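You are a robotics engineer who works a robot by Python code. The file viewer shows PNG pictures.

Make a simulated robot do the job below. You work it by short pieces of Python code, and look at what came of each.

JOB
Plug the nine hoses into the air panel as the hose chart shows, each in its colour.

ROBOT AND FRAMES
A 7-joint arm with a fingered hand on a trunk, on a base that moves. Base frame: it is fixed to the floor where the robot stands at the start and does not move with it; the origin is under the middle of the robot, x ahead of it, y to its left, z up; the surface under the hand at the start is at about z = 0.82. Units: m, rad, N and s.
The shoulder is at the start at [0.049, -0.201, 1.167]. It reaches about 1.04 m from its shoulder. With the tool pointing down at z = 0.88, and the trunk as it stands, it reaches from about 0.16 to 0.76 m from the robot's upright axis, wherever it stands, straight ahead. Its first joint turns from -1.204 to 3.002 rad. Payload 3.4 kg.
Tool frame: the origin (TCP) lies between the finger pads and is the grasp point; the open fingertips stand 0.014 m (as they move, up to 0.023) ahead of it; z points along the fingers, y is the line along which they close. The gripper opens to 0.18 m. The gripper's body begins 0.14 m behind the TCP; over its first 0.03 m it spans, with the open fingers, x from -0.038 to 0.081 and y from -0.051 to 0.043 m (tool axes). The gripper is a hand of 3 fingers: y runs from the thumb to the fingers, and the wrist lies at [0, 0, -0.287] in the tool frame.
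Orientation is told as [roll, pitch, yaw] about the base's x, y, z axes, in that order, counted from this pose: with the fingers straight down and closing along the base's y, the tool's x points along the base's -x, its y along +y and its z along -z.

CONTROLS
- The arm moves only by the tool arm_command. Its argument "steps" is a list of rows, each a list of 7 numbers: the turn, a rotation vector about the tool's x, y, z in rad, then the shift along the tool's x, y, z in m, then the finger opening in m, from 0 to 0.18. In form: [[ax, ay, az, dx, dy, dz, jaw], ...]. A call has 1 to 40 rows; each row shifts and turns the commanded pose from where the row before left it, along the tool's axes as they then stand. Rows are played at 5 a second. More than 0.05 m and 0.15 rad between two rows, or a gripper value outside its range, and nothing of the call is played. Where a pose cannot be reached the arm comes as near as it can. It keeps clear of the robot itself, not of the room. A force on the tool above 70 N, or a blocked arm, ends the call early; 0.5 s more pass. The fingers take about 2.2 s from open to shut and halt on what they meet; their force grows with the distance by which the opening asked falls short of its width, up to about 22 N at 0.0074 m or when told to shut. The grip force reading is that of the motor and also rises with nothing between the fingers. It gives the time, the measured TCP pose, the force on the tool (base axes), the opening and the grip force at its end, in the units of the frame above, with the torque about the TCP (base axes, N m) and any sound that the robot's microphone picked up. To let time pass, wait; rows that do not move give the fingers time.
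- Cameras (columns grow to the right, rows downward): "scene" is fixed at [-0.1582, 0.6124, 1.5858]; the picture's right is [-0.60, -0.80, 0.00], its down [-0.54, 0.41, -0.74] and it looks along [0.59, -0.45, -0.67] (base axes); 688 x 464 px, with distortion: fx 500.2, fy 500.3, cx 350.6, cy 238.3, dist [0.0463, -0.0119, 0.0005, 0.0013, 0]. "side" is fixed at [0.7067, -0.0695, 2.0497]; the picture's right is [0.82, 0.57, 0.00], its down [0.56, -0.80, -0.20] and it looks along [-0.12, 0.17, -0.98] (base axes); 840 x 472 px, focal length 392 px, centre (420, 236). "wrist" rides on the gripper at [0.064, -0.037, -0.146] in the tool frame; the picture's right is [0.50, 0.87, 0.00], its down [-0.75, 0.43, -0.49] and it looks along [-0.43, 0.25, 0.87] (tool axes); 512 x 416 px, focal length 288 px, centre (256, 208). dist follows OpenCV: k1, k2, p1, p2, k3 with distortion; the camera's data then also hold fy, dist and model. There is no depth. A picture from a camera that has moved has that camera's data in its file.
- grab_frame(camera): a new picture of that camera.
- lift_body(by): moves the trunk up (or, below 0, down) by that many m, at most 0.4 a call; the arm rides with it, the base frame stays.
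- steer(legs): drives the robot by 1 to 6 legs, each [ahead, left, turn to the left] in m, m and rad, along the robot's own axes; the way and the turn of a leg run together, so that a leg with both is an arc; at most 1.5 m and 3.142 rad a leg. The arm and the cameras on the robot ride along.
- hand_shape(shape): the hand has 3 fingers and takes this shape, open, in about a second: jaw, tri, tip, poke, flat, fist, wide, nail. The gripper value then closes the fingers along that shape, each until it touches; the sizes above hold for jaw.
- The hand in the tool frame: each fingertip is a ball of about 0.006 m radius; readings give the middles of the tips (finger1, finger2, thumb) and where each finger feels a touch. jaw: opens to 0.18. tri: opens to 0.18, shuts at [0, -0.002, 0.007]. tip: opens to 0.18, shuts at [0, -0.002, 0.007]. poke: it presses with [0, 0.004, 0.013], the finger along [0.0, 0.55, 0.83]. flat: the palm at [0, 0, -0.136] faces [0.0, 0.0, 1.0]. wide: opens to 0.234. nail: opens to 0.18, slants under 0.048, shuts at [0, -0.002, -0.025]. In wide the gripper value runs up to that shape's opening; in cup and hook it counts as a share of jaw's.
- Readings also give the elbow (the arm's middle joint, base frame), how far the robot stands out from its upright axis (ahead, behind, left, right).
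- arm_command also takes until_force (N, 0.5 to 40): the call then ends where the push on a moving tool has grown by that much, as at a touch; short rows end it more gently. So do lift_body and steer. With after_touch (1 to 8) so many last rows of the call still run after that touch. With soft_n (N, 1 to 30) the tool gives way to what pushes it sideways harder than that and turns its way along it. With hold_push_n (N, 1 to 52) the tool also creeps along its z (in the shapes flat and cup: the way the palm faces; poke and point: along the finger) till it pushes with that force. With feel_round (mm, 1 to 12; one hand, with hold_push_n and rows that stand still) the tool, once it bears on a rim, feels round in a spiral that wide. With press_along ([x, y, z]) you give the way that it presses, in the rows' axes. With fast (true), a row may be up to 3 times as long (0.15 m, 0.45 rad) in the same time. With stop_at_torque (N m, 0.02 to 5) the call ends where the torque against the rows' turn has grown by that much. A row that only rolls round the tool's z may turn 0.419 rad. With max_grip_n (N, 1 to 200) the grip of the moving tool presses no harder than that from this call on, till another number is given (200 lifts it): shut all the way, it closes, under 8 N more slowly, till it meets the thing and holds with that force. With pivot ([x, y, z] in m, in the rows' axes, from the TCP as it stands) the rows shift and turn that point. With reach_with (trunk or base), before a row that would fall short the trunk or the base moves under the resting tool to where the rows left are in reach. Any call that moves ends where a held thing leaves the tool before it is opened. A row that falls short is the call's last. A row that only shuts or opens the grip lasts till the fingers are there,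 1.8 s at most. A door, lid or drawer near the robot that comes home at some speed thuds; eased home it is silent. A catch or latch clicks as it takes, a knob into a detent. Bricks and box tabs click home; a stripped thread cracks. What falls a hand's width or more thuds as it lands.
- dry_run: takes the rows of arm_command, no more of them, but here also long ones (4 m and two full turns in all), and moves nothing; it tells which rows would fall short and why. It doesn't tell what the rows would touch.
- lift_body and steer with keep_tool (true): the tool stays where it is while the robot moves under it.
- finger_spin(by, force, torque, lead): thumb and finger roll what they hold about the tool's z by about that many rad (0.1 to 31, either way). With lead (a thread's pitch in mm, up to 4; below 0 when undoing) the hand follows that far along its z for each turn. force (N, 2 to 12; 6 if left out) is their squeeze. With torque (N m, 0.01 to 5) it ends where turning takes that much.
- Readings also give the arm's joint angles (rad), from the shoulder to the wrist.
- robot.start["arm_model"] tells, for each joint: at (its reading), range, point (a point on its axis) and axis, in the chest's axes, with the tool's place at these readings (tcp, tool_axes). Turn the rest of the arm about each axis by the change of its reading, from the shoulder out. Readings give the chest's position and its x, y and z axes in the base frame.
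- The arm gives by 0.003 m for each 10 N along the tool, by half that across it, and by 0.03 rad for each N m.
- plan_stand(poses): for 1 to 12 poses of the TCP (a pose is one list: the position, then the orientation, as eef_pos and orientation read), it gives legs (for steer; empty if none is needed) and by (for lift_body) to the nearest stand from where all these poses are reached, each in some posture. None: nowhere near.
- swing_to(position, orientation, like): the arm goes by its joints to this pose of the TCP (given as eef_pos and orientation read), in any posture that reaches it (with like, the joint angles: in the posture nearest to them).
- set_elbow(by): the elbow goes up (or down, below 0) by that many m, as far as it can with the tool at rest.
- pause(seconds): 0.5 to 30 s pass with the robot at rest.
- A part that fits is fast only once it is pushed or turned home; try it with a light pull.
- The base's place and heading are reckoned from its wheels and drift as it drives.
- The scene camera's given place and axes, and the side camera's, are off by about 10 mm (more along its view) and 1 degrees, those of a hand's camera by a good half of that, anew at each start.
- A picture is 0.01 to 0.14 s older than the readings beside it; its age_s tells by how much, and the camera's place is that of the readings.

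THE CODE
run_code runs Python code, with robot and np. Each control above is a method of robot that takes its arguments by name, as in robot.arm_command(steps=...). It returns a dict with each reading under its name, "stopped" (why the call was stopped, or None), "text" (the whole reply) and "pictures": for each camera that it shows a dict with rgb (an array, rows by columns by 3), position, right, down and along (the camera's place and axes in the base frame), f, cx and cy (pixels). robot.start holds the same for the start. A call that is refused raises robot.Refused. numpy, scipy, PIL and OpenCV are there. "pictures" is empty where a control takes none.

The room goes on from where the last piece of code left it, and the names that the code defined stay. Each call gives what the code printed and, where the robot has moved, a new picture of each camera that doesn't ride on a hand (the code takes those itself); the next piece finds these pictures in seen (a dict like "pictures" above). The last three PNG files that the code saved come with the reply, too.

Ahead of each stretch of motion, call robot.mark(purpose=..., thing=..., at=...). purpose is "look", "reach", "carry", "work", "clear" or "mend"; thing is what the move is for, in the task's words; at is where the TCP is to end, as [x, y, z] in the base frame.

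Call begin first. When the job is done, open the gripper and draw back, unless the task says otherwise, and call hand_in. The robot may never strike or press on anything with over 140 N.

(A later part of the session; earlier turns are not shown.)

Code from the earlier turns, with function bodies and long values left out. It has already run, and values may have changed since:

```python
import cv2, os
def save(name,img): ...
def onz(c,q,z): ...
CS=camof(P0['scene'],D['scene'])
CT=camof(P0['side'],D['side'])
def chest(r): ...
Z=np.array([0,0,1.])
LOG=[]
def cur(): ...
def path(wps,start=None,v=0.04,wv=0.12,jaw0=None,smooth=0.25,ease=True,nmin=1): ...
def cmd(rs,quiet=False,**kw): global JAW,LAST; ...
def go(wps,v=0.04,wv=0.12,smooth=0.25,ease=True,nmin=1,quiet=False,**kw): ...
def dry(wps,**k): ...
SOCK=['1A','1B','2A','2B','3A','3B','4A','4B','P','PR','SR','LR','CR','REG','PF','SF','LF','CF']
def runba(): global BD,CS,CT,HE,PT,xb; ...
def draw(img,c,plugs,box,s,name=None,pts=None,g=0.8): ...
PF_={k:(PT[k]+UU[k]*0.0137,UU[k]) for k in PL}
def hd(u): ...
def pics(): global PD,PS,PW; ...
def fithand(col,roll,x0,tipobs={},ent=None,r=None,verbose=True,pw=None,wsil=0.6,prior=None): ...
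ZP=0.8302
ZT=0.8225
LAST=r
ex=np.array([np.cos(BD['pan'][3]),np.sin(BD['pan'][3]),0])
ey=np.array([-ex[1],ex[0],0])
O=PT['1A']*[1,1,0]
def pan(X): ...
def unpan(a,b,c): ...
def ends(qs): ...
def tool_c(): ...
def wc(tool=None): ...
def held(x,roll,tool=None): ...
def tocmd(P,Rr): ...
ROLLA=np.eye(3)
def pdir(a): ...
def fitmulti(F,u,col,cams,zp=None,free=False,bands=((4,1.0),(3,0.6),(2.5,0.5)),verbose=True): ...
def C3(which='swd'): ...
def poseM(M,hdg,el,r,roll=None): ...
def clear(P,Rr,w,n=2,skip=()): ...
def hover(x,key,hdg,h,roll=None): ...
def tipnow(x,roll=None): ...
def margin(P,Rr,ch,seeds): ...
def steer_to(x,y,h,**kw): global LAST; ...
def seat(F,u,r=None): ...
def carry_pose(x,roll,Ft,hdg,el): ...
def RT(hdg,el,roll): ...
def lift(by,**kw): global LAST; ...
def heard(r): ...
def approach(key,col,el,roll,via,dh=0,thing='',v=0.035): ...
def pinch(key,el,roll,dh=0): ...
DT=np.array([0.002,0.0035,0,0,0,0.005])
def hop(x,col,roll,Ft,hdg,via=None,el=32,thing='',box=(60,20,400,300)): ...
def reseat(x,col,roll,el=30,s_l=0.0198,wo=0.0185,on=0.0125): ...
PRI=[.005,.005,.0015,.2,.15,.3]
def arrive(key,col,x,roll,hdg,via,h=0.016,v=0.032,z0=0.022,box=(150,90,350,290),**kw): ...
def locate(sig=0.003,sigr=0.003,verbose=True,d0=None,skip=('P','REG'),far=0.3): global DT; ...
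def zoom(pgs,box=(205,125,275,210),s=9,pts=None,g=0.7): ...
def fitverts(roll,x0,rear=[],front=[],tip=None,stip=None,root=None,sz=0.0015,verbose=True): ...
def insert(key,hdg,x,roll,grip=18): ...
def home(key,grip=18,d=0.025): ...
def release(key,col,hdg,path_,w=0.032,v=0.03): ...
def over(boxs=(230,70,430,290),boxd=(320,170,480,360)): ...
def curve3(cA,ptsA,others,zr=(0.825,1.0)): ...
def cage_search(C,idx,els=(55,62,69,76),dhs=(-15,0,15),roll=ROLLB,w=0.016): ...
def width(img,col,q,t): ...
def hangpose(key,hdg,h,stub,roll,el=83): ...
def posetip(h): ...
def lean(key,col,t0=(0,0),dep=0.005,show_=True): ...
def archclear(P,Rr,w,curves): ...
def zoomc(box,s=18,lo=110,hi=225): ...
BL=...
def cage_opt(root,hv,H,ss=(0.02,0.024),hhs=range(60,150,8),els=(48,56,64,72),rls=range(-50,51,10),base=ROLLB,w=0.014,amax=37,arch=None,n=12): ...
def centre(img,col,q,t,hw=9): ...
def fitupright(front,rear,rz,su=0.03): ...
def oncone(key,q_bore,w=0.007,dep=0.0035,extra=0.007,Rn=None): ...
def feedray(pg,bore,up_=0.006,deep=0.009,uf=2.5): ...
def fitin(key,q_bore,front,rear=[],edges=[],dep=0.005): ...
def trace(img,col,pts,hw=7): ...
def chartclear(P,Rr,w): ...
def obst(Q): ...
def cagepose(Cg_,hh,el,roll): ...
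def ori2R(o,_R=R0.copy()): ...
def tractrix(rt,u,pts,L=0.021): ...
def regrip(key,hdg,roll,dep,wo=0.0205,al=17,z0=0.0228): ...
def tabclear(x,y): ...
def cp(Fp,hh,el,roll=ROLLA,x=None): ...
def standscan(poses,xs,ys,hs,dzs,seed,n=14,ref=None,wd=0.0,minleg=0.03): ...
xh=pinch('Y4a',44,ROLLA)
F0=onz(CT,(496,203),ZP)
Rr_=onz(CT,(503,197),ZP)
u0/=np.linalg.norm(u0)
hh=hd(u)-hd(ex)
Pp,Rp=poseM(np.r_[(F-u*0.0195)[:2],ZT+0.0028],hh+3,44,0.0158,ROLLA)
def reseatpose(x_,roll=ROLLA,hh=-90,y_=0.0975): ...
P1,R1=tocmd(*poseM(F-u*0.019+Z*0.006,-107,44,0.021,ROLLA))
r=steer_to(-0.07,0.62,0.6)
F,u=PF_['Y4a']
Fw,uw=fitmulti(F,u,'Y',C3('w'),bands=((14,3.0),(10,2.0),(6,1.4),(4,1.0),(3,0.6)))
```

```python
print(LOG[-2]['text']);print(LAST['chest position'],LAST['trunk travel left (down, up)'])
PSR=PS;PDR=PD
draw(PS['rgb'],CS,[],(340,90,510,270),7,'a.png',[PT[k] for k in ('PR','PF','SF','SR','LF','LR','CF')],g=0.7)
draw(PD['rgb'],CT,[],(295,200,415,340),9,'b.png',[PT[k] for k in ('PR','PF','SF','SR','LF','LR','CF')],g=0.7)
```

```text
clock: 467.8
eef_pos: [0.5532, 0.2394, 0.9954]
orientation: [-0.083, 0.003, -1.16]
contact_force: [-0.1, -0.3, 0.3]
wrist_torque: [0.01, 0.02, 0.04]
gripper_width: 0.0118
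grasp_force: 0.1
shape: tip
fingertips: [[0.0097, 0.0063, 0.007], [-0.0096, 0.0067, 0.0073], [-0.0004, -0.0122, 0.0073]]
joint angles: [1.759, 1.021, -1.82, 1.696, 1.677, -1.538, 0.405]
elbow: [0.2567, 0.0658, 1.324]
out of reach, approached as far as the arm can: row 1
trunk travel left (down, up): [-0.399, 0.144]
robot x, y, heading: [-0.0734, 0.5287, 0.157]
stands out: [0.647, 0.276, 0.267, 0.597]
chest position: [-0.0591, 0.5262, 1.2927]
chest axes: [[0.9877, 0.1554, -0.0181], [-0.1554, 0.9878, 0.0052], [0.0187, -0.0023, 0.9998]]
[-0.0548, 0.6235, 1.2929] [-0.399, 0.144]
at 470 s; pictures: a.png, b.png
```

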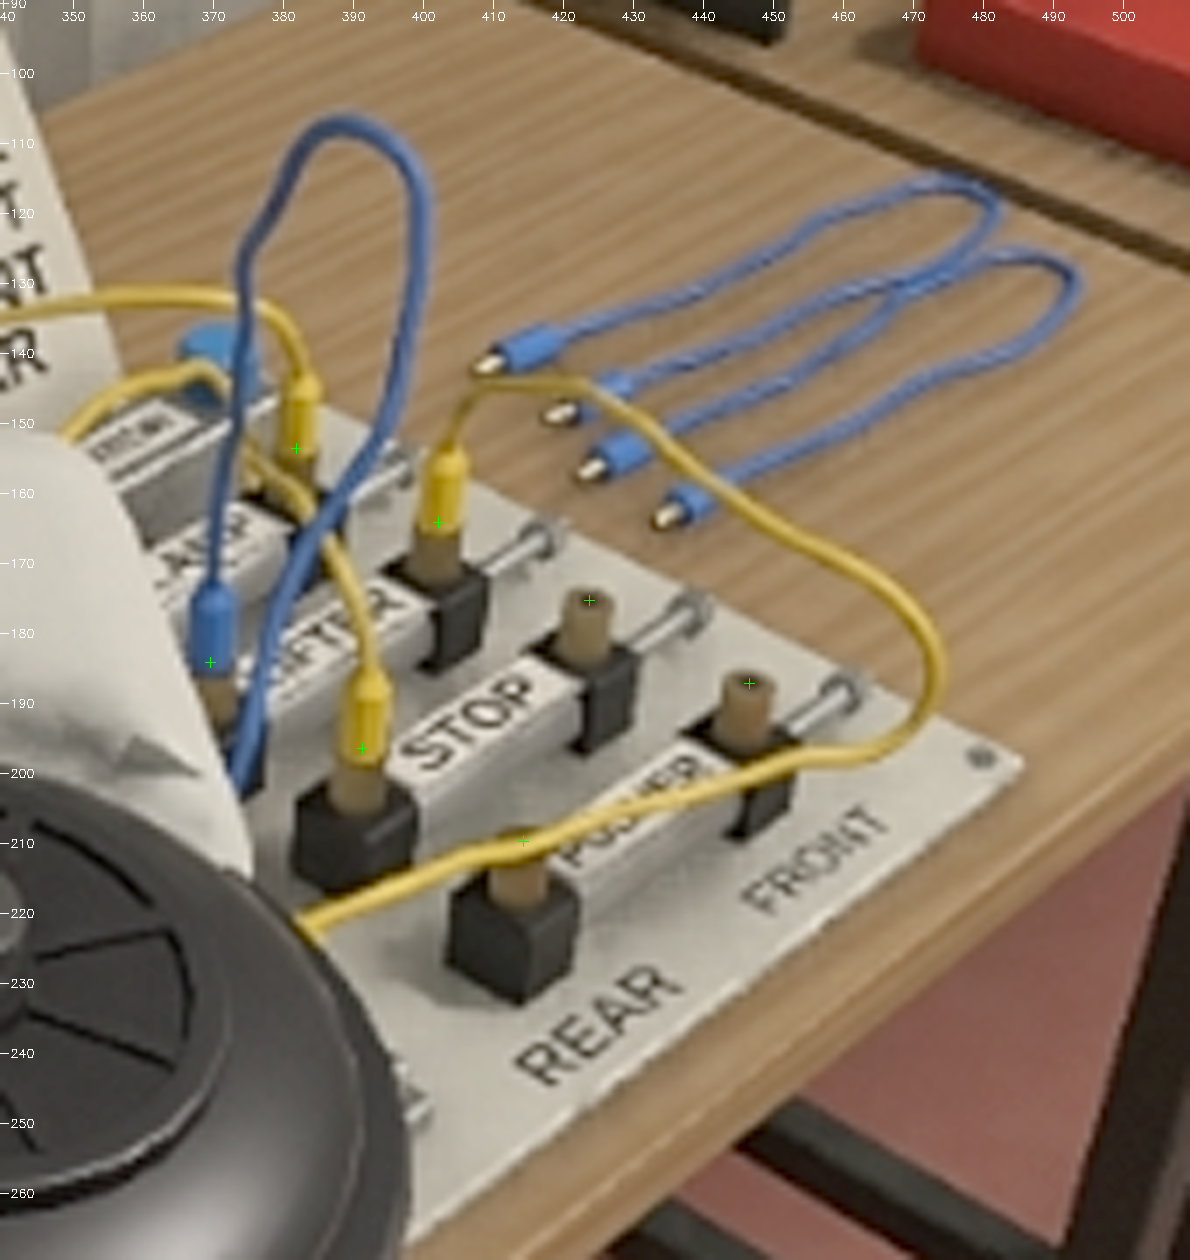

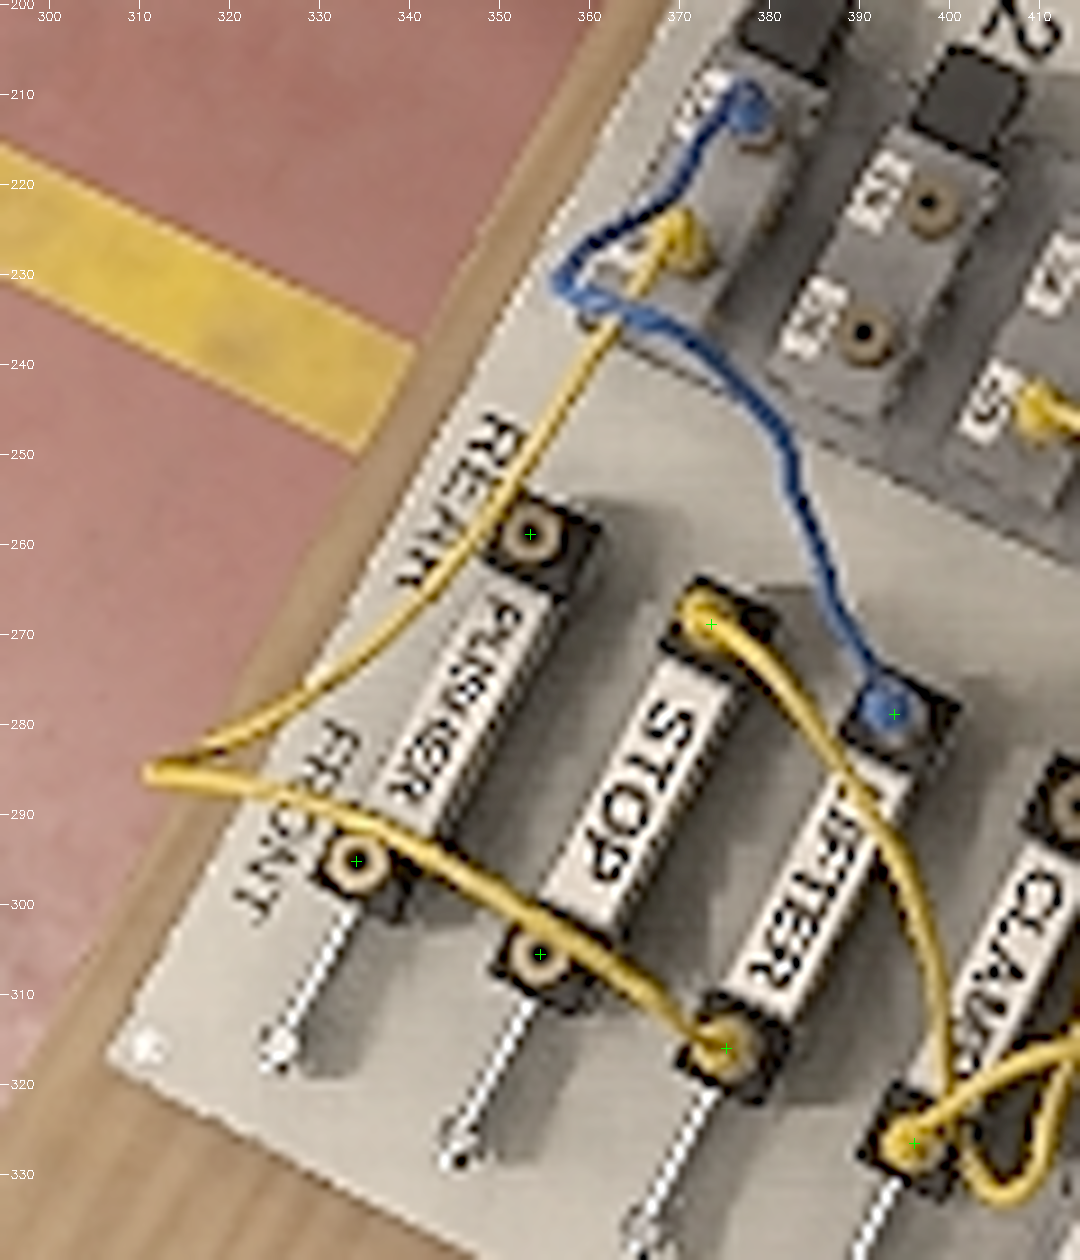

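```python
pz=None
for i,r_ in enumerate(LOG):
    if 'chest position' not in r_: continue
    z_=r_['chest position'][2]
    if pz is not None and abs(z_-pz)>0.012: print(i,r_['clock'],round(pz,3),'->',z_,r_['trunk travel left (down, up)'],r_['eef_pos'],r_['stopped'],[l for l in r_['text'].split('\n') if 'reach' in l])
    pz=z_
for r_ in LOG[-9:]: print(r_['clock'],r_['chest position'],r_['trunk travel left (down, up)'],r_['eef_pos'],r_['stopped'])
ws=np.array([(403.6,153),(406,146),(412,144),(422,144.5),(430,149.5),(440,158),(450,164.5),(460,169.5),(468,175),(473,183),(471.5,192),(465,197),(455,198),(440,202),(425,207.5),(410,211),(395,216.5),(383,221)])
wd_=np.array([(374,316),(370,313),(365,308.5),(357,303),(348,298),(338,292),(328,288),(318,286),(311,285.3),(318,283),(326,278),(336,271),(344,263),(351,254),(358,242),(364,233),(369,226)])
Y1=curve3(CS,ws,[(CT,wd_)],zr=(0.87,1.0));print(np.c_[pan(Y1[:,:3]),Y1[:,3]].round(3))
```

```text
76 167.4 1.166 -> 1.2883 [-0.395, 0.147] [0.6768, 0.2778, 0.9867] None []
148 323.6 1.286 -> 1.3988 [-0.507, 0.036] [0.3713, 0.2055, 0.9561] None []
167 367.6 1.4 -> 1.2913 [-0.397, 0.146] [0.379, 0.3533, 0.887] None []
446.6 [0.0432, 0.3832, 1.287] [-0.394, 0.149] [0.7158, 0.4572, 0.9887] None
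449.8 [0.0431, 0.3863, 1.2881] [-0.394, 0.149] [0.7919, 0.3834, 0.8479] None
450.9 [0.0426, 0.3863, 1.2881] [-0.394, 0.149] [0.7901, 0.391, 0.8373] None
452.3 [0.0426, 0.3865, 1.2881] [-0.394, 0.149] [0.7902, 0.3912, 0.8369] None
456.1 [0.0419, 0.3831, 1.293] [-0.394, 0.149] [0.7191, 0.43, 0.9633] None
463.7 [0.0418, 0.3831, 1.293] [-0.399, 0.144] [0.718, 0.4298, 0.9801] the held thing left the tool; the commanded pose is now the measured one
466.1 [-0.0591, 0.5265, 1.2927] [-0.399, 0.144] [0.5542, 0.2395, 0.9801] None
467.8 [-0.0591, 0.5262, 1.2927] [-0.399, 0.144] [0.5532, 0.2394, 0.9954] None
470.1 [-0.0548, 0.6235, 1.2929] [-0.399, 0.144] [0.6211, 0.6216, 0.9949] None
[[ 0.135 -0.28   0.917  0.133]
 [ 0.128 -0.278  0.941  0.067]
 [ 0.106 -0.272  0.959  0.163]
 [ 0.076 -0.268  0.972  0.164]
 [ 0.051 -0.267  0.97   0.129]
 [ 0.021 -0.265  0.962  0.136]
 [-0.021 -0.243  0.975  0.077]
 [-0.036 -0.262  0.96   0.066]
 [-0.049 -0.279  0.944  0.037]
 [-0.063 -0.283  0.927  0.132]
 [-0.066 -0.28   0.905  0.019]
 [-0.058 -0.27   0.892  0.065]
 [-0.033 -0.271  0.875  0.163]
 [-0.028 -0.216  0.891  0.167]
 [-0.017 -0.176  0.891  0.156]
 [-0.009 -0.132  0.902  0.11 ]
 [-0.004 -0.087  0.909  0.133]
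 [ 0.001 -0.054  0.913  0.043]]
at 470 s; pictures: none, as the robot has not moved
```

```python
Y1H=Y1[:,:3].copy();Y1H[6]=unpan(-0.012,-0.262,0.962);Y1H[12]=unpan(-0.043,-0.25,0.888)
PF_['Y4a']=(Fw,pdir(-107))
F,u=approach('Y4a','Y',44,ROLLA,[(unpan(0.325,0.29,0.92),RT(-108,60,ROLLA),0.03)],dh=0,thing='yellow hose plug that slipped',v=0.035)
draw(PW['rgb'],wc(),[(F,u)],(100,0,400,300),3,'b.png',[unpan(v_,0.11,0.829) for v_ in np.arange(0.105,0.31,0.02)]+[PT['s2']]+[PT[k] for k in SOCK])
```

```text
12 every row is in reach
fingertips at the last pose, as now bent (base frame): [[0.703, 0.394, 0.841], [0.722, 0.391, 0.841], [0.71, 0.38, 0.854]]
err [ 1.8 -0.8  2.2] [0.0, 0.7, 0.5] [1.408, 0.702, -2.112, 0.923, 1.421, -1.646, -0.531]
F [0.3159 0.2054 0.8302] hdg(panel) -110.6 pitch 0.0 rms [('w', 820, 0.21)]
  moved [-2.4 -5.8  0. ]
at 474 s; pictures: scene, side, a.png, b.png
```

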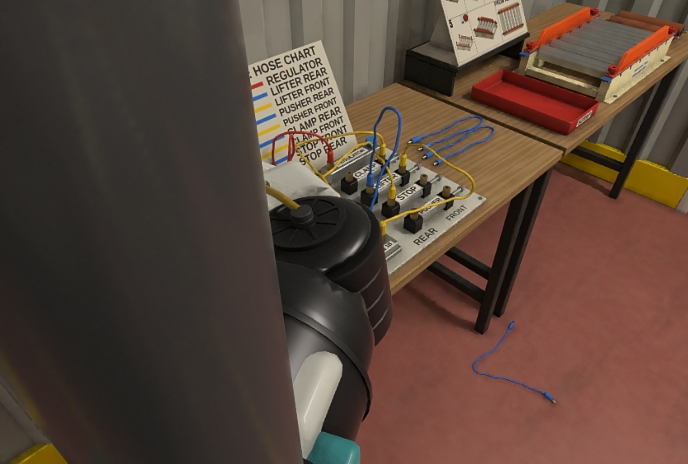

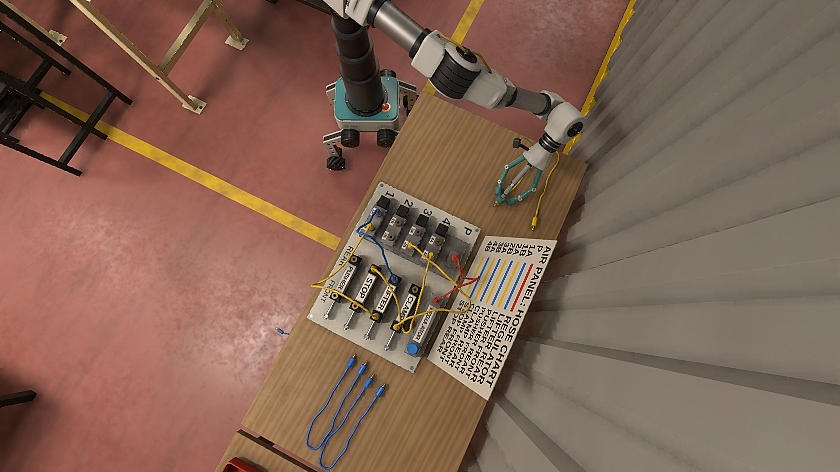

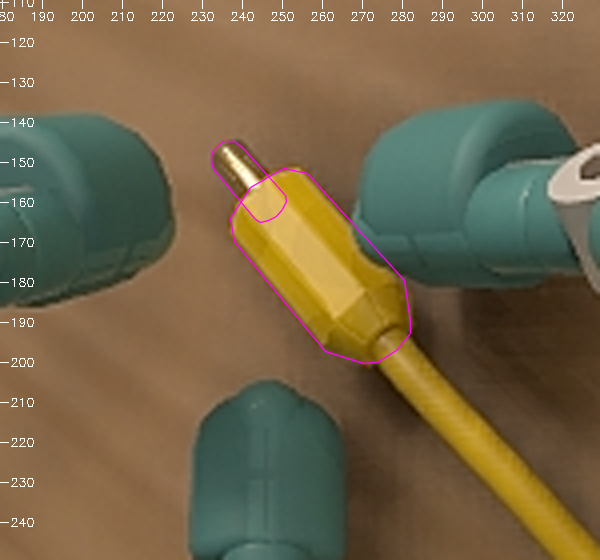

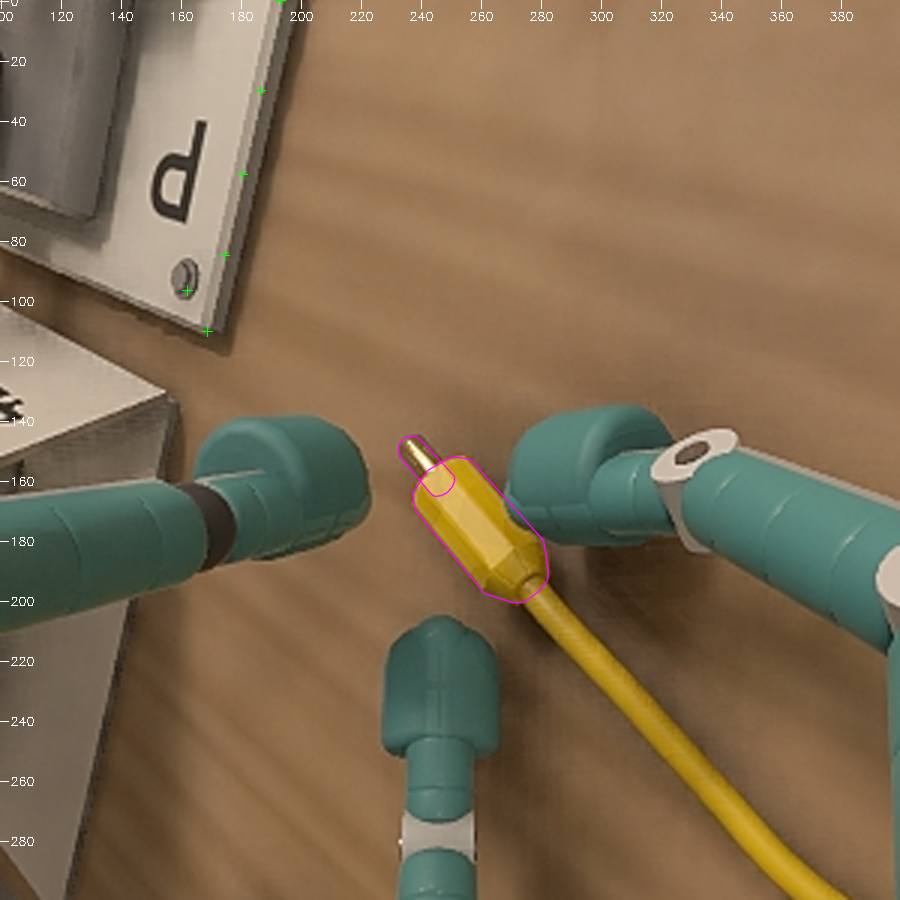

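```python
dd=PT['s2']-onz(wc(),(161,92.7),PT['s2'][2]);de=0.11-pan(onz(wc(),(178.3,57),0.829))[1];print(pan(O+dd),de)
sh=ex*(dd@ex)+ey*(dd@ey+de)/2;DT[:2]+=sh[:2];PF_['Y4a']=(F+sh,u);print(DT)
def pinch(key,el,roll,dh=0,s_=0.0195):
    F,u=PF_[key];hh=hd(u)-hd(ex)+dh;M=F-u*s_
    P1,R1=tocmd(*poseM(M+Z*(0.0075+ZT-M[2]),hh,el,0.019,roll));P2,R2=tocmd(*poseM(M+Z*(0.0025+ZT-M[2]),hh,el,0.0158,roll))
    r=go([(P1,R1,0.026),(P2,R2,0.0212)],v=0.005,ease=False,smooth=0,max_grip_n=4,quiet=True);print('down F',r['contact_force']);seat(F-DT[:3],u)
    f=r['contact_force'][2];dz=0.0012 if f<1.5 else 0.0006 if f<2.5 else 0
    a,A=cur();v=A.T@(-Z*dz)
    r=cmd([[0,0,0,*map(float,v),0.012],[0,0,0,0,0,0,0.012]],quiet=True);print('pinch',r['gripper_width'],r['grasp_force'],r['contact_force'],[l for l in r['text'].split('\n') if 'touch' in l]);seat(F-DT[:3],u)
    a,A=tool_c();Ft=roll@(A.T@(F-a));return np.r_[Ft,np.radians(el),0,0]
xh=pinch('Y4a',42,ROLLA)
xh=hop(xh,'Y',ROLLA,unpan(0.26,0.0975,0.841),-92,thing='yellow hose plug: to the plate edge for a firm grip')
```

```text
[0.0025 0.0023 0.    ] 0.002670219990384734
[ 0.0012  0.0058 -0.0002  0.0001 -0.0001  0.006 ]
down F [-0.9, 0.2, 2.6]
  s [19.5 19.7  6.3] d [  2.3   1.6 -12.2] lat [ 12.7 -10.6   0.5]
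pinch 0.0181 3.9 [-0.1, 0.0, 1.8] ['touch: [[0.0078, 0.0052, 0.0071], [-0.0074, 0.0043, 0.0056], [0.0005, -0.0086, 0.0093]]']
  s [20.2 19.8  8.3] d [  2.2   1.6 -10.4] lat [ 12.2 -10.6   0.3]
9 every row is in reach
fingertips at the last pose, as now bent (base frame): [[0.65, 0.27, 0.834], [0.674, 0.273, 0.835], [0.663, 0.262, 0.849]]
hop 0.0161 4.2 [-0.3, 0.2, 2.0] [-2.4 -0.8 -0.6]
x mm [-0.7 -7.2 21.4] al,yaw,spin [ 35.5  -1.8 -14.3] tip [ -1.1 -15.9  33.6] sil 0.16 350 tipres [] [] d [11.7 10.8 11.6] stations [19.1 19.6  9.7]
  s [19.2 19.6  9.7] d [  1.2   0.3 -11.6] lat [ 11.7 -10.7   0.5]
[0.2578 0.0963 0.837 ] hdg -91 pitch 4
at 479 s; pictures: scene, side, a.png
```

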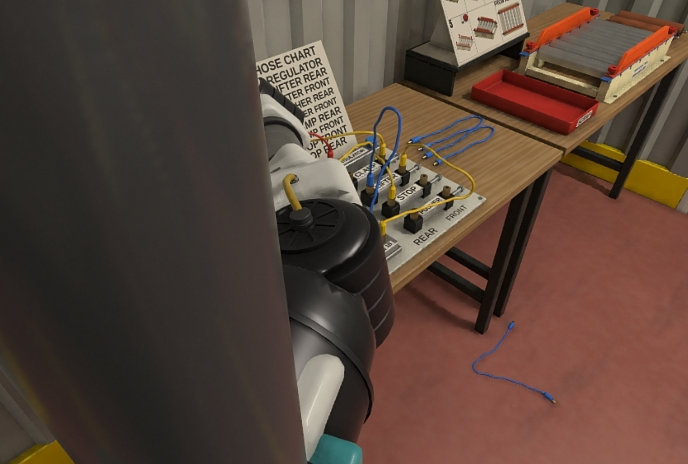

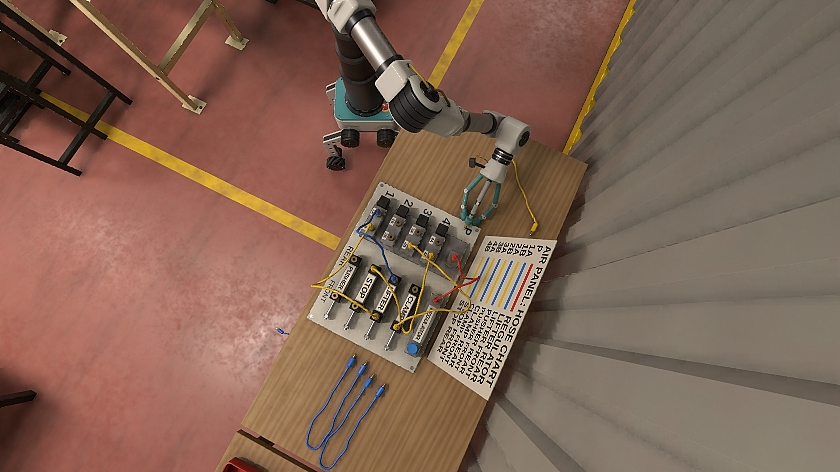

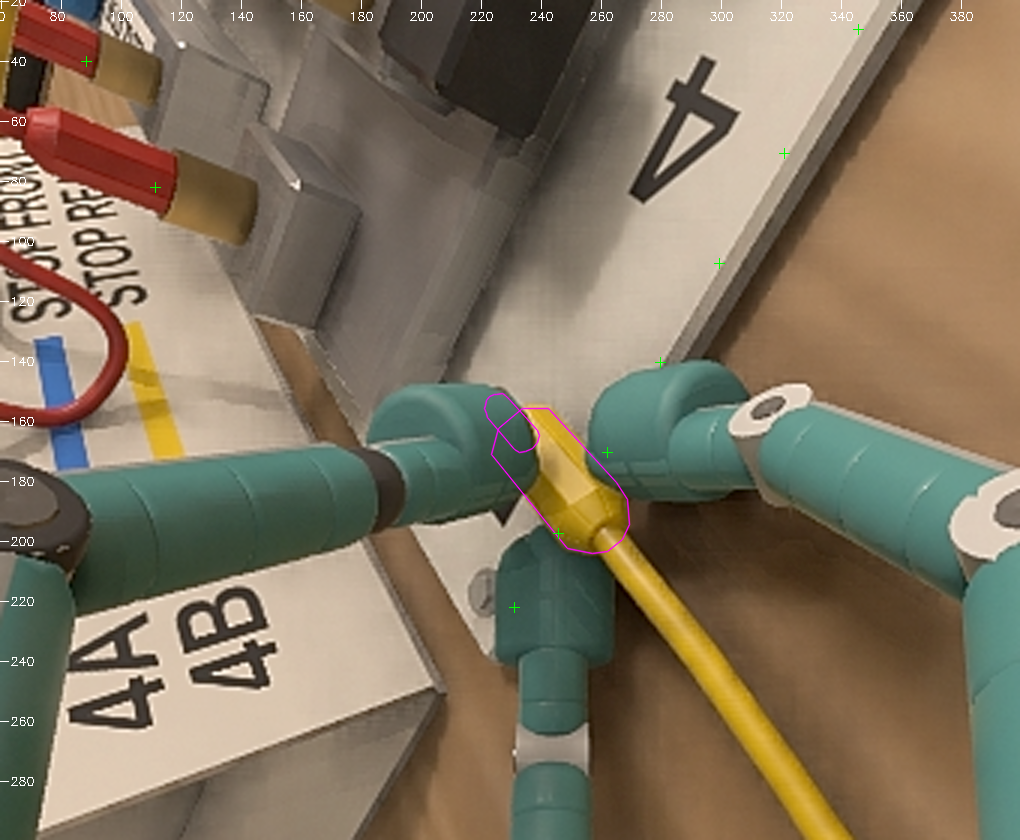

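```python
xh=reseat(xh,'Y',ROLLA,on=0.012)
```

```text
sunk F [-0.5, 0.8, 4.0]
  s [18.  18.2  7.3] d [  6.7   6.7 -11.8] lat [ 12.1 -14.5  -1. ]
  s [18.3 17.5  7.6] d [  7.1   6.7 -11.4] lat [  8.2 -11.   -0.8]
['touch: [[0.0071, 0.0024, 0.0081], [-0.0075, 0.0036, 0.0061], [-0.0003, -0.0116, 0.0092]]'] [[0.0089, 0.0054, 0.0073], [-0.0103, 0.0048, 0.0077], [-0.0002, -0.0159, 0.0074]]
x mm [ 1.  -8.7 24.3] al,yaw,spin [20.2  2.9 -7.6] tip [  1.7 -13.9  38.4] sil 0.21 380 tipres [] [] d [11.3 11.6 11.3] stations [20.4 22.9 14.9]
  s [20.5 22.9 14.9] d [  7.3   6.5 -11.3] lat [ 8.6 -9.6 -0.5]
[[0.0085, 0.0054, 0.0073], [-0.0098, 0.0051, 0.0055], [-0.0003, -0.0142, 0.0065]] 9.1 ['touch: [[0.006, 0.0026, 0.0065], [-0.0054, 0.0018, 0.005], [-0.0006, -0.011, 0.0082]]']
at 485 s; pictures: scene, side, a.png, b.png
```

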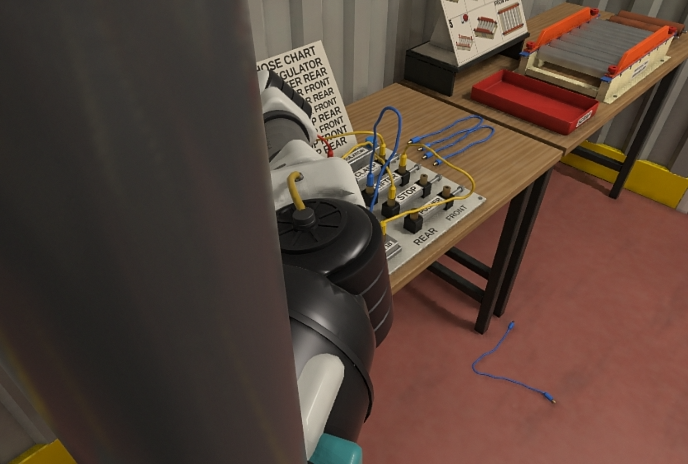

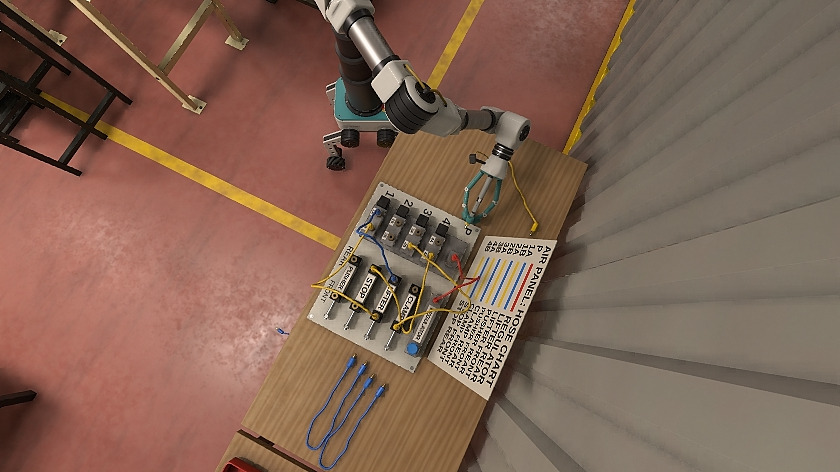

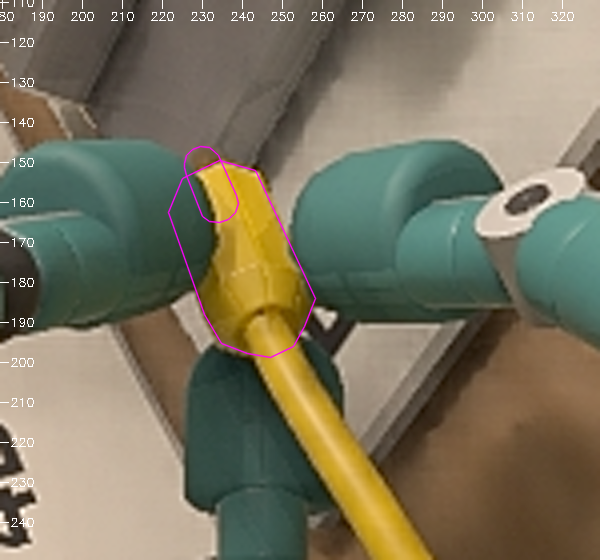

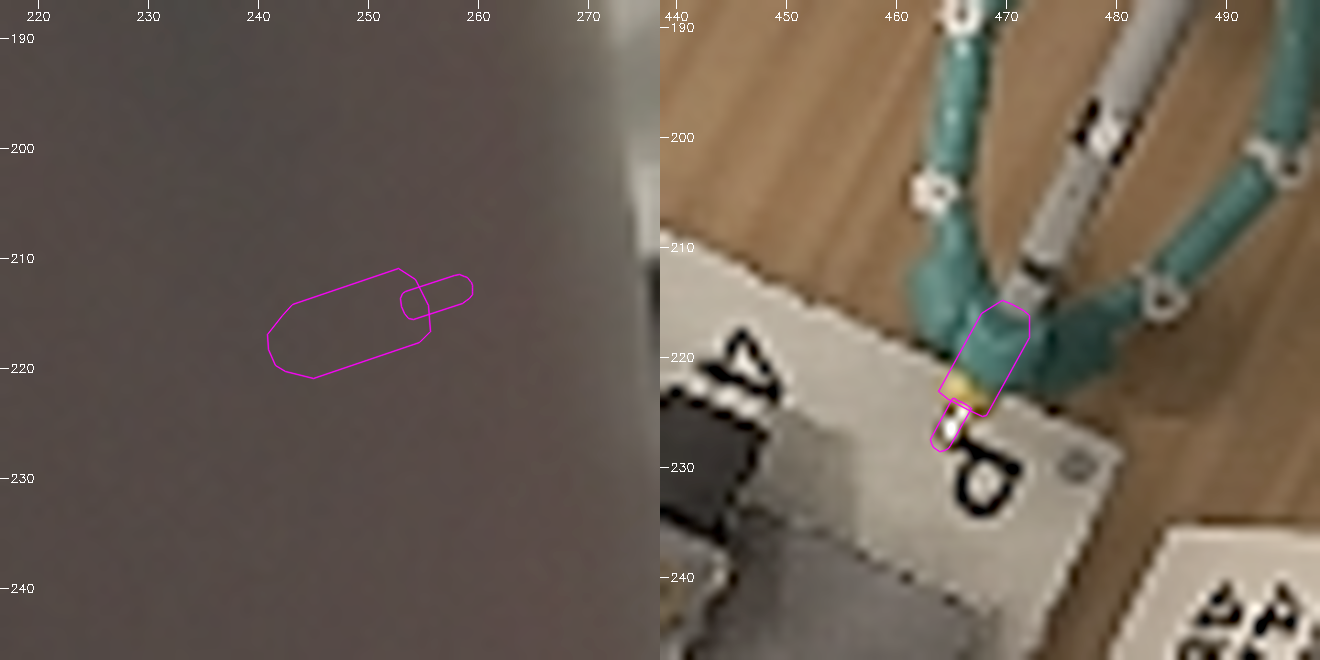

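```python
bs_=np.array([(370,172),(371,160),(373,145),(374.5,127),(378,118),(383,109),(389,107),(395,110),(399.5,118),(399,132),(396,147),(390,158),(384,168),(378,182),(373,200)])
bd_=np.array([(393,278),(389,271),(385,261),(382,249),(378,243),(372,237),(365,234),(359,233),(357,230),(361,226),(368,222),(372,217),(377,211)])
B_=curve3(CS,bs_,[(CT,bd_)],zr=(0.9,1.17));print(np.c_[pan(B_[:,:3]),B_[:,3]].round(3))
ch=chest(LAST);q0=np.array(LAST['joint angles'])
for t_ in (60,80,100,120,140):
    for h_ in (0.02,-0.015):
        P_,R_=hover(xh,'2B',t_,h_,ROLLA);print(t_,h_,clear(P_,R_,0.03,2,skip=('2B',)),archclear(P_,R_,0.03,{'b':BL}),margin(P_,R_,ch,[np.array([1.4,1.6,-2.0,2.0,0.8,-1.3,2.0])]))
```

```text
[[ 0.026 -0.035  1.033  0.126]
 [ 0.135 -0.161  0.952  0.081]
 [ 0.036 -0.05   1.082  0.045]
 [ 0.106 -0.133  1.059  0.026]
 [ 0.079 -0.111  1.099  0.102]
 [ 0.066 -0.109  1.124  0.11 ]
 [ 0.052 -0.11   1.132  0.066]
 [ 0.04  -0.113  1.13   0.072]
 [ 0.025 -0.109  1.12   0.545]
 [ 0.02  -0.105  1.094  0.016]
 [ 0.023 -0.104  1.06   0.038]
 [ 0.03  -0.097  1.035  0.03 ]
 [ 0.018 -0.066  1.031  0.073]
 [ 0.054 -0.094  0.966  0.016]
 [ 0.012 -0.031  0.975  0.072]]
60 0.02 [(39.8, '1B', 'f2', 0), (48.0, '3B', 'th', 2)] (0.007, 'b', 37) (0.5, array([ 1.1775,  1.9079, -1.5299,  1.7957,  1.4288, -1.5067,  2.4538]))
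60 -0.015 [(21.1, '2A', 'th', 2), (22.5, 'valve1', 'th', 0)] (0.006, 'b', 40) (0.53, array([ 1.329 ,  1.8789, -1.7169,  1.7708,  1.3734, -1.4758,  2.4658]))
80 0.02 [(41.9, '1B', 'f2', 0), (45.2, '3B', 'f1', 1)] (-0.003, 'b', 40) (0.56, array([ 1.2816,  1.9795, -1.6322,  1.9211,  1.2904, -1.4479,  2.1873]))
80 -0.015 [(16.6, '2A', 'th', 3), (22.5, 'valve1', 'th', 0)] (0.003, 'b', 40) (0.58, array([ 1.4213,  1.9557, -1.8083,  1.8944,  1.226 , -1.4227,  2.2007]))
100 0.02 [(40.4, '3B', 'f1', 1), (46.6, '1B', 'f2', 0)] (-0.0, 'b', 41) (0.5, array([ 1.45  ,  2.0685, -1.7615,  2.0173,  1.1524, -1.4039,  1.868 ]))
100 -0.015 [(16.5, '2A', 'th', 3), (19.2, '3B', 'f1', 6)] (0.004, 'b', 43) (0.52, array([ 1.4303,  2.0395, -1.8455,  1.9913,  1.1149, -1.3146,  1.9108]))
120 0.02 [(38.5, '3B', 'f1', 0), (41.7, '1A', 'th', 8)] (0.002, 'b', 43) (0.41, array([ 1.3919,  2.1528, -1.7588,  2.0808,  1.1084, -1.2333,  1.547 ]))
120 -0.015 [(19.4, '3B', 'f1', 6), (21.1, '2A', 'th', 3)] (0.005, 'b', 45) (0.45, array([ 1.3287,  2.1156, -1.8259,  2.0536,  1.0622, -1.1231,  1.612 ]))
140 0.02 [(35.3, '1A', 'th', 8), (39.0, '1B', 'th', 4)] (0.002, 'b', 45) (0.34, array([ 1.2835,  2.2241, -1.7363,  2.1028,  1.1342, -1.013 ,  1.1965]))
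140 -0.015 [(11.4, '1A', 'th', 10), (22.5, 'valve1', 'th', 0)] (0.002, 'b', 72) (0.39, array([ 1.2028,  2.1785, -1.8017,  2.074 ,  1.0682, -0.8901,  1.282 ]))
at 485 s; pictures: none, as the robot has not moved
```

```python
BL=np.array([unpan(*p_) for p_ in [(0.136,-0.16,0.915),(0.135,-0.161,0.952),(0.106,-0.133,1.059),(0.079,-0.111,1.099),(0.052,-0.11,1.132),(0.025,-0.109,1.12),(0.02,-0.105,1.094),(0.023,-0.104,1.06),(0.018,-0.075,1.025),(0.012,-0.031,0.975),(0,0,0.915)]])
for t_ in (100,110,120,130):
    print(t_,[archclear(*hover(xh,'2B',t_,h_,ROLLA),0.02,{'b':BL}) for h_ in (0.06,0.02,-0.015)])
Ph,Rhv=tocmd(*hover(xh,'2B',120,0.016,ROLLA))
via=[(*carry_pose(xh,ROLLA,unpan(0.235,0.12,0.915),-115,60),0.0),(*carry_pose(xh,ROLLA,unpan(0.17,0.09,0.94),-170,95),0.0),(*carry_pose(xh,ROLLA,unpan(0.115,0.0,0.945),130,108),0.0)]
w=via+[(Ph+Z*0.018+ex*0.012+ey*0.012,Rhv,0.0),(Ph,Rhv,0.0)]
r=dry(w,v=0.03,wv=0.11)
pl=path(w,v=0.03,wv=0.11);print([(clear(p_+DT[:3],R_,0.018,1)[0][:2],archclear(p_+DT[:3],R_,0.018,{'b':BL})[0]) for p_,R_,j in pl[::2]])
```

```text
100 [(0.008, 'b', 34), (-0.001, 'b', 38), (-0.002, 'b', 41)]
110 [(0.008, 'b', 35), (-0.001, 'b', 39), (0.0, 'b', 42)]
120 [(0.009, 'b', 36), (-0.001, 'b', 40), (0.001, 'b', 42)]
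130 [(0.01, 'b', 37), (0.003, 'b', 41), (0.002, 'b', 43)]
31 every row is in reach
fingertips at the last pose, as now bent (base frame): [[0.508, 0.081, 0.937], [0.494, 0.07, 0.937], [0.49, 0.089, 0.93]]
[((29.9, 'plate'), 0.265), ((48.5, 'plate'), 0.265), ((69.2, 'plate'), 0.261), ((88.4, 'coil3'), 0.255), ((84.7, 'coil3'), 0.233), ((83.6, 'coil3'), 0.212), ((82.3, 'coil3'), 0.191), ((83.7, 'coil3'), 0.17), ((86.9, 'coil3'), 0.152), ((86.1, 'coil2'), 0.138), ((80.9, '3A'), 0.126), ((73.5, '3B'), 0.111), ((60.3, '3B'), 0.091), ((53.8, '3B'), 0.068), ((42.8, '3B'), 0.02), ((39.2, '2B'), -0.001)]
at 485 s; pictures: scene, side
```

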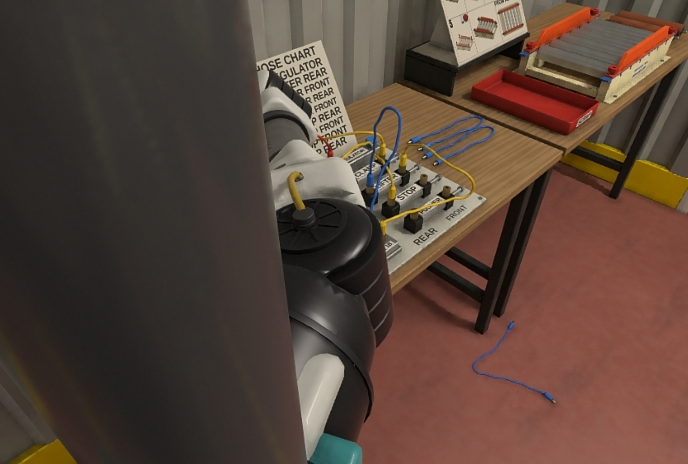

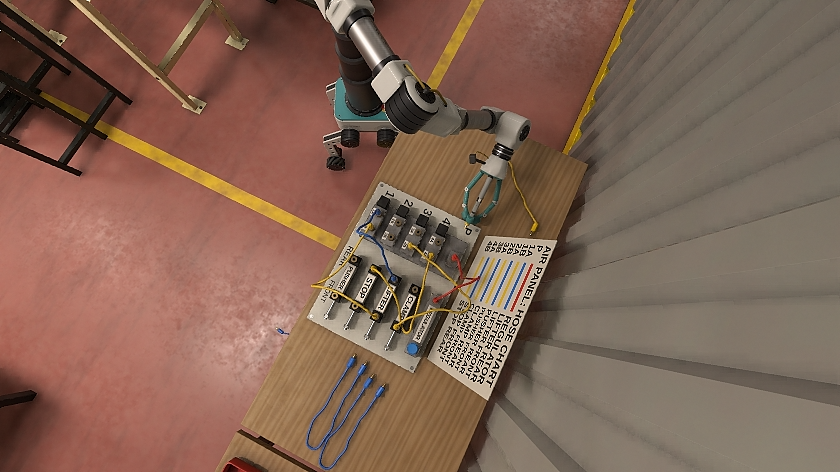

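```python
T2=125
Ph,Rhv=tocmd(*hover(xh,'2B',T2,0.016,ROLLA))
robot.mark(purpose='carry',thing='yellow hose plug to socket 2B',at=[float(v) for v in Ph])
w=via+[(Ph+Z*0.018+ex*0.012+ey*0.012,Rhv,0.0),(Ph,Rhv,0.0)]
r=go(w,v=0.03,wv=0.12,quiet=True);print(r['stopped'],r['contact_force'],r['fingertips'],r['grasp_force'],[l for l in r['text'].split('\n') if 'touch' in l or 'heard' in l])
pics();locate(sig=0.005,sigr=0.005)
xh=fithand('Y',ROLLA,xh,prior=PRI);print('tip off',(1000*(pan(tipnow(xh,ROLLA))-pan(PT['2B']))).round(1))
zoom([held(xh,ROLLA)],box=(200,115,280,215),s=8,pts=[PT['2B']],g=0.7)
save('b.png',draw(PW['rgb'],wc(),[],(0,0,512,416),2,None,[PT[k] for k in SOCK]))
```

```text
None [-0.5, 0.0, 0.0] [[0.0085, 0.0054, 0.0073], [-0.0074, 0.0064, 0.0062], [-0.0003, -0.0142, 0.0065]] 8.6 ['touch: [[0.0066, 0.0033, 0.0061], [-0.0052, 0.0025, 0.0062], [0.0, -0.0103, 0.0071]]']
DT [ 4.4  5.8 -0.1 -0.1  0.   9.2] {'2A': 0.1, '2B': 0.1, 'PR': 0.1}
x mm [-1.7 -8.4 17.4] al,yaw,spin [ 38.1   1.2 -18.4] tip [ -1.4 -17.7  29.2] sil 0.29 299 tipres [] [] d [11.5  7.2 11.3] stations [16.2 18.   4.9]
tip off [-3.3  3.4 25. ]
at 493 s; pictures: scene, side, a.png, b.png
```

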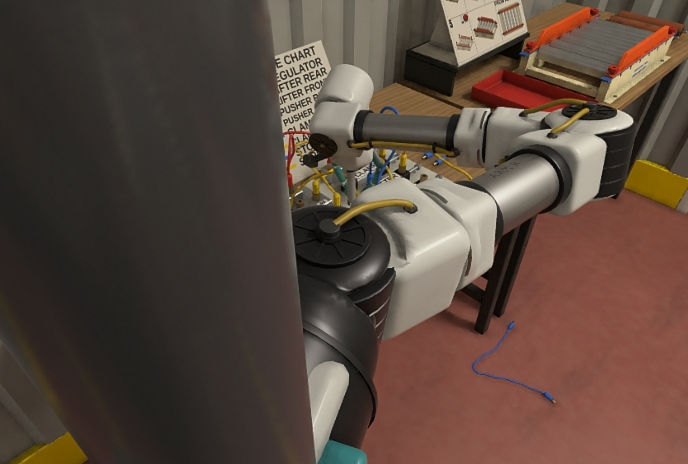

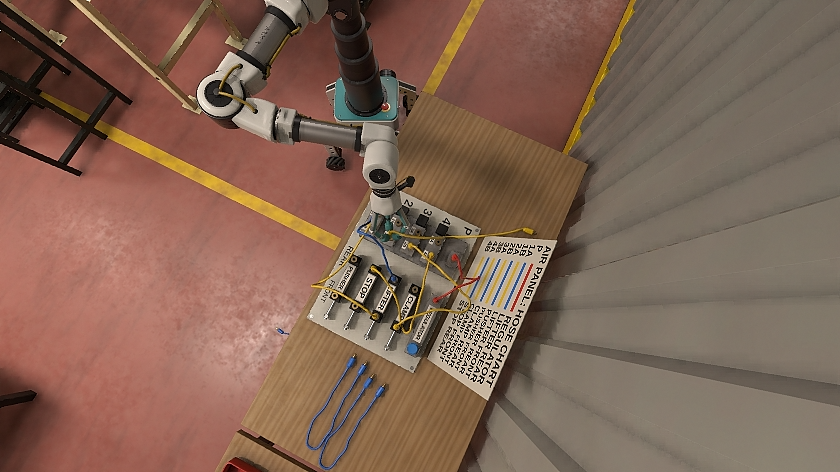

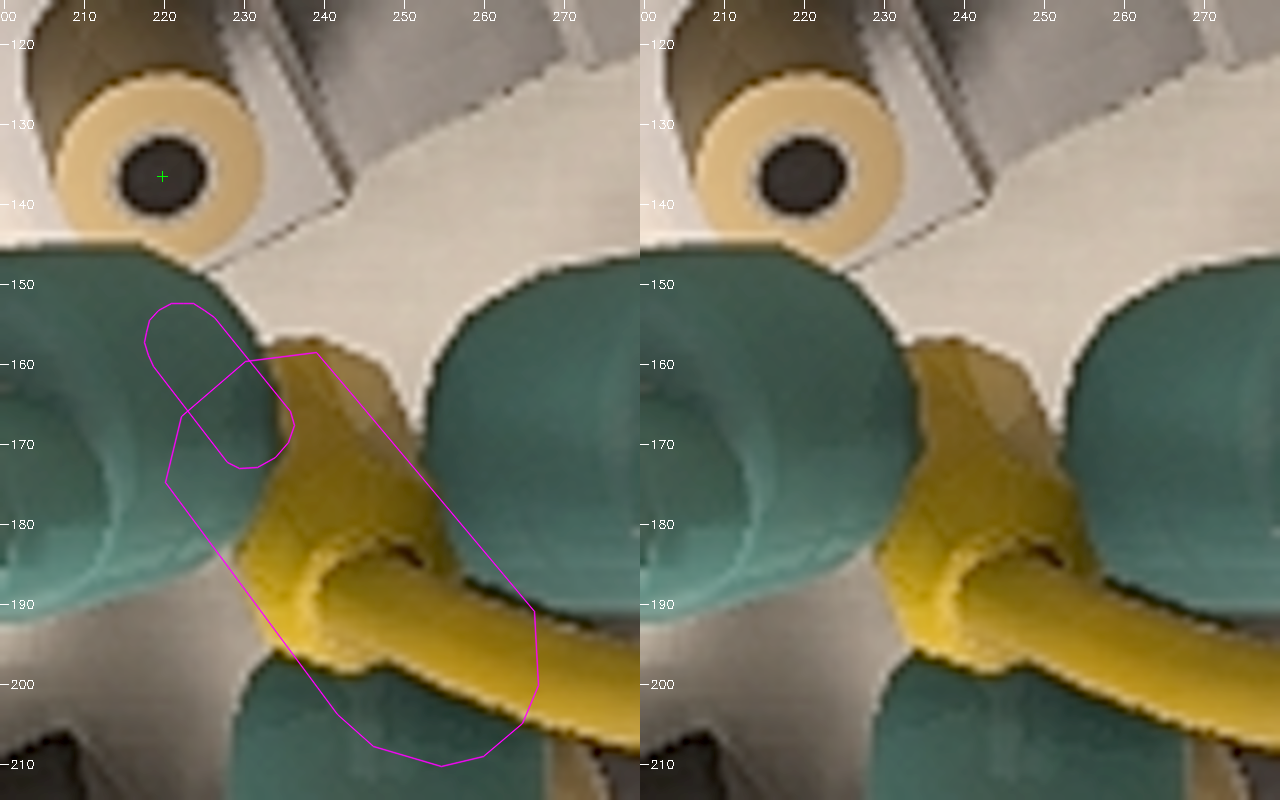

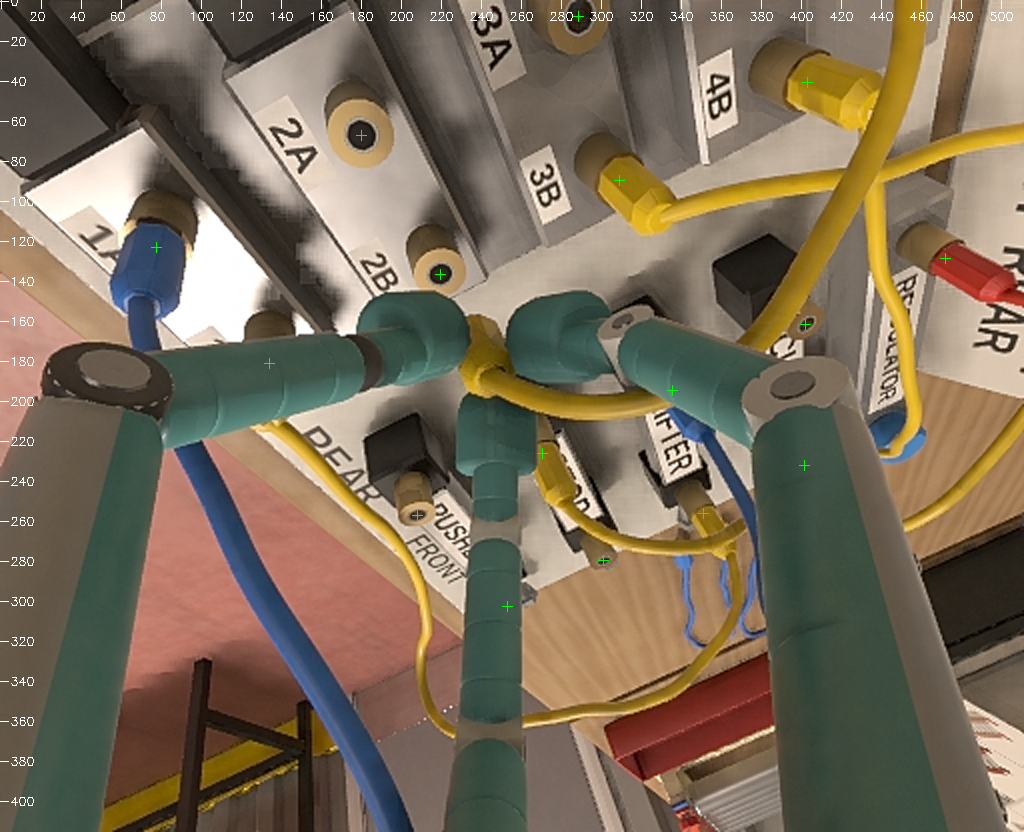

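```python
zoomc((222,150,264,204),s=16,lo=80,hi=190)
g=PW['rgb'].astype(float);v_=np.clip((g[...,0]+g[...,1])/2-cv2.GaussianBlur((g[...,0]+g[...,1])/2,(0,0),3),-14,14)/28+0.5
draw(np.repeat((v_*255)[...,None],3,2).astype(np.uint8),wc(),[],(222,150,264,204),16,'a.png',g=1)
```

```text
at 493 s; pictures: b.png, a.png
```

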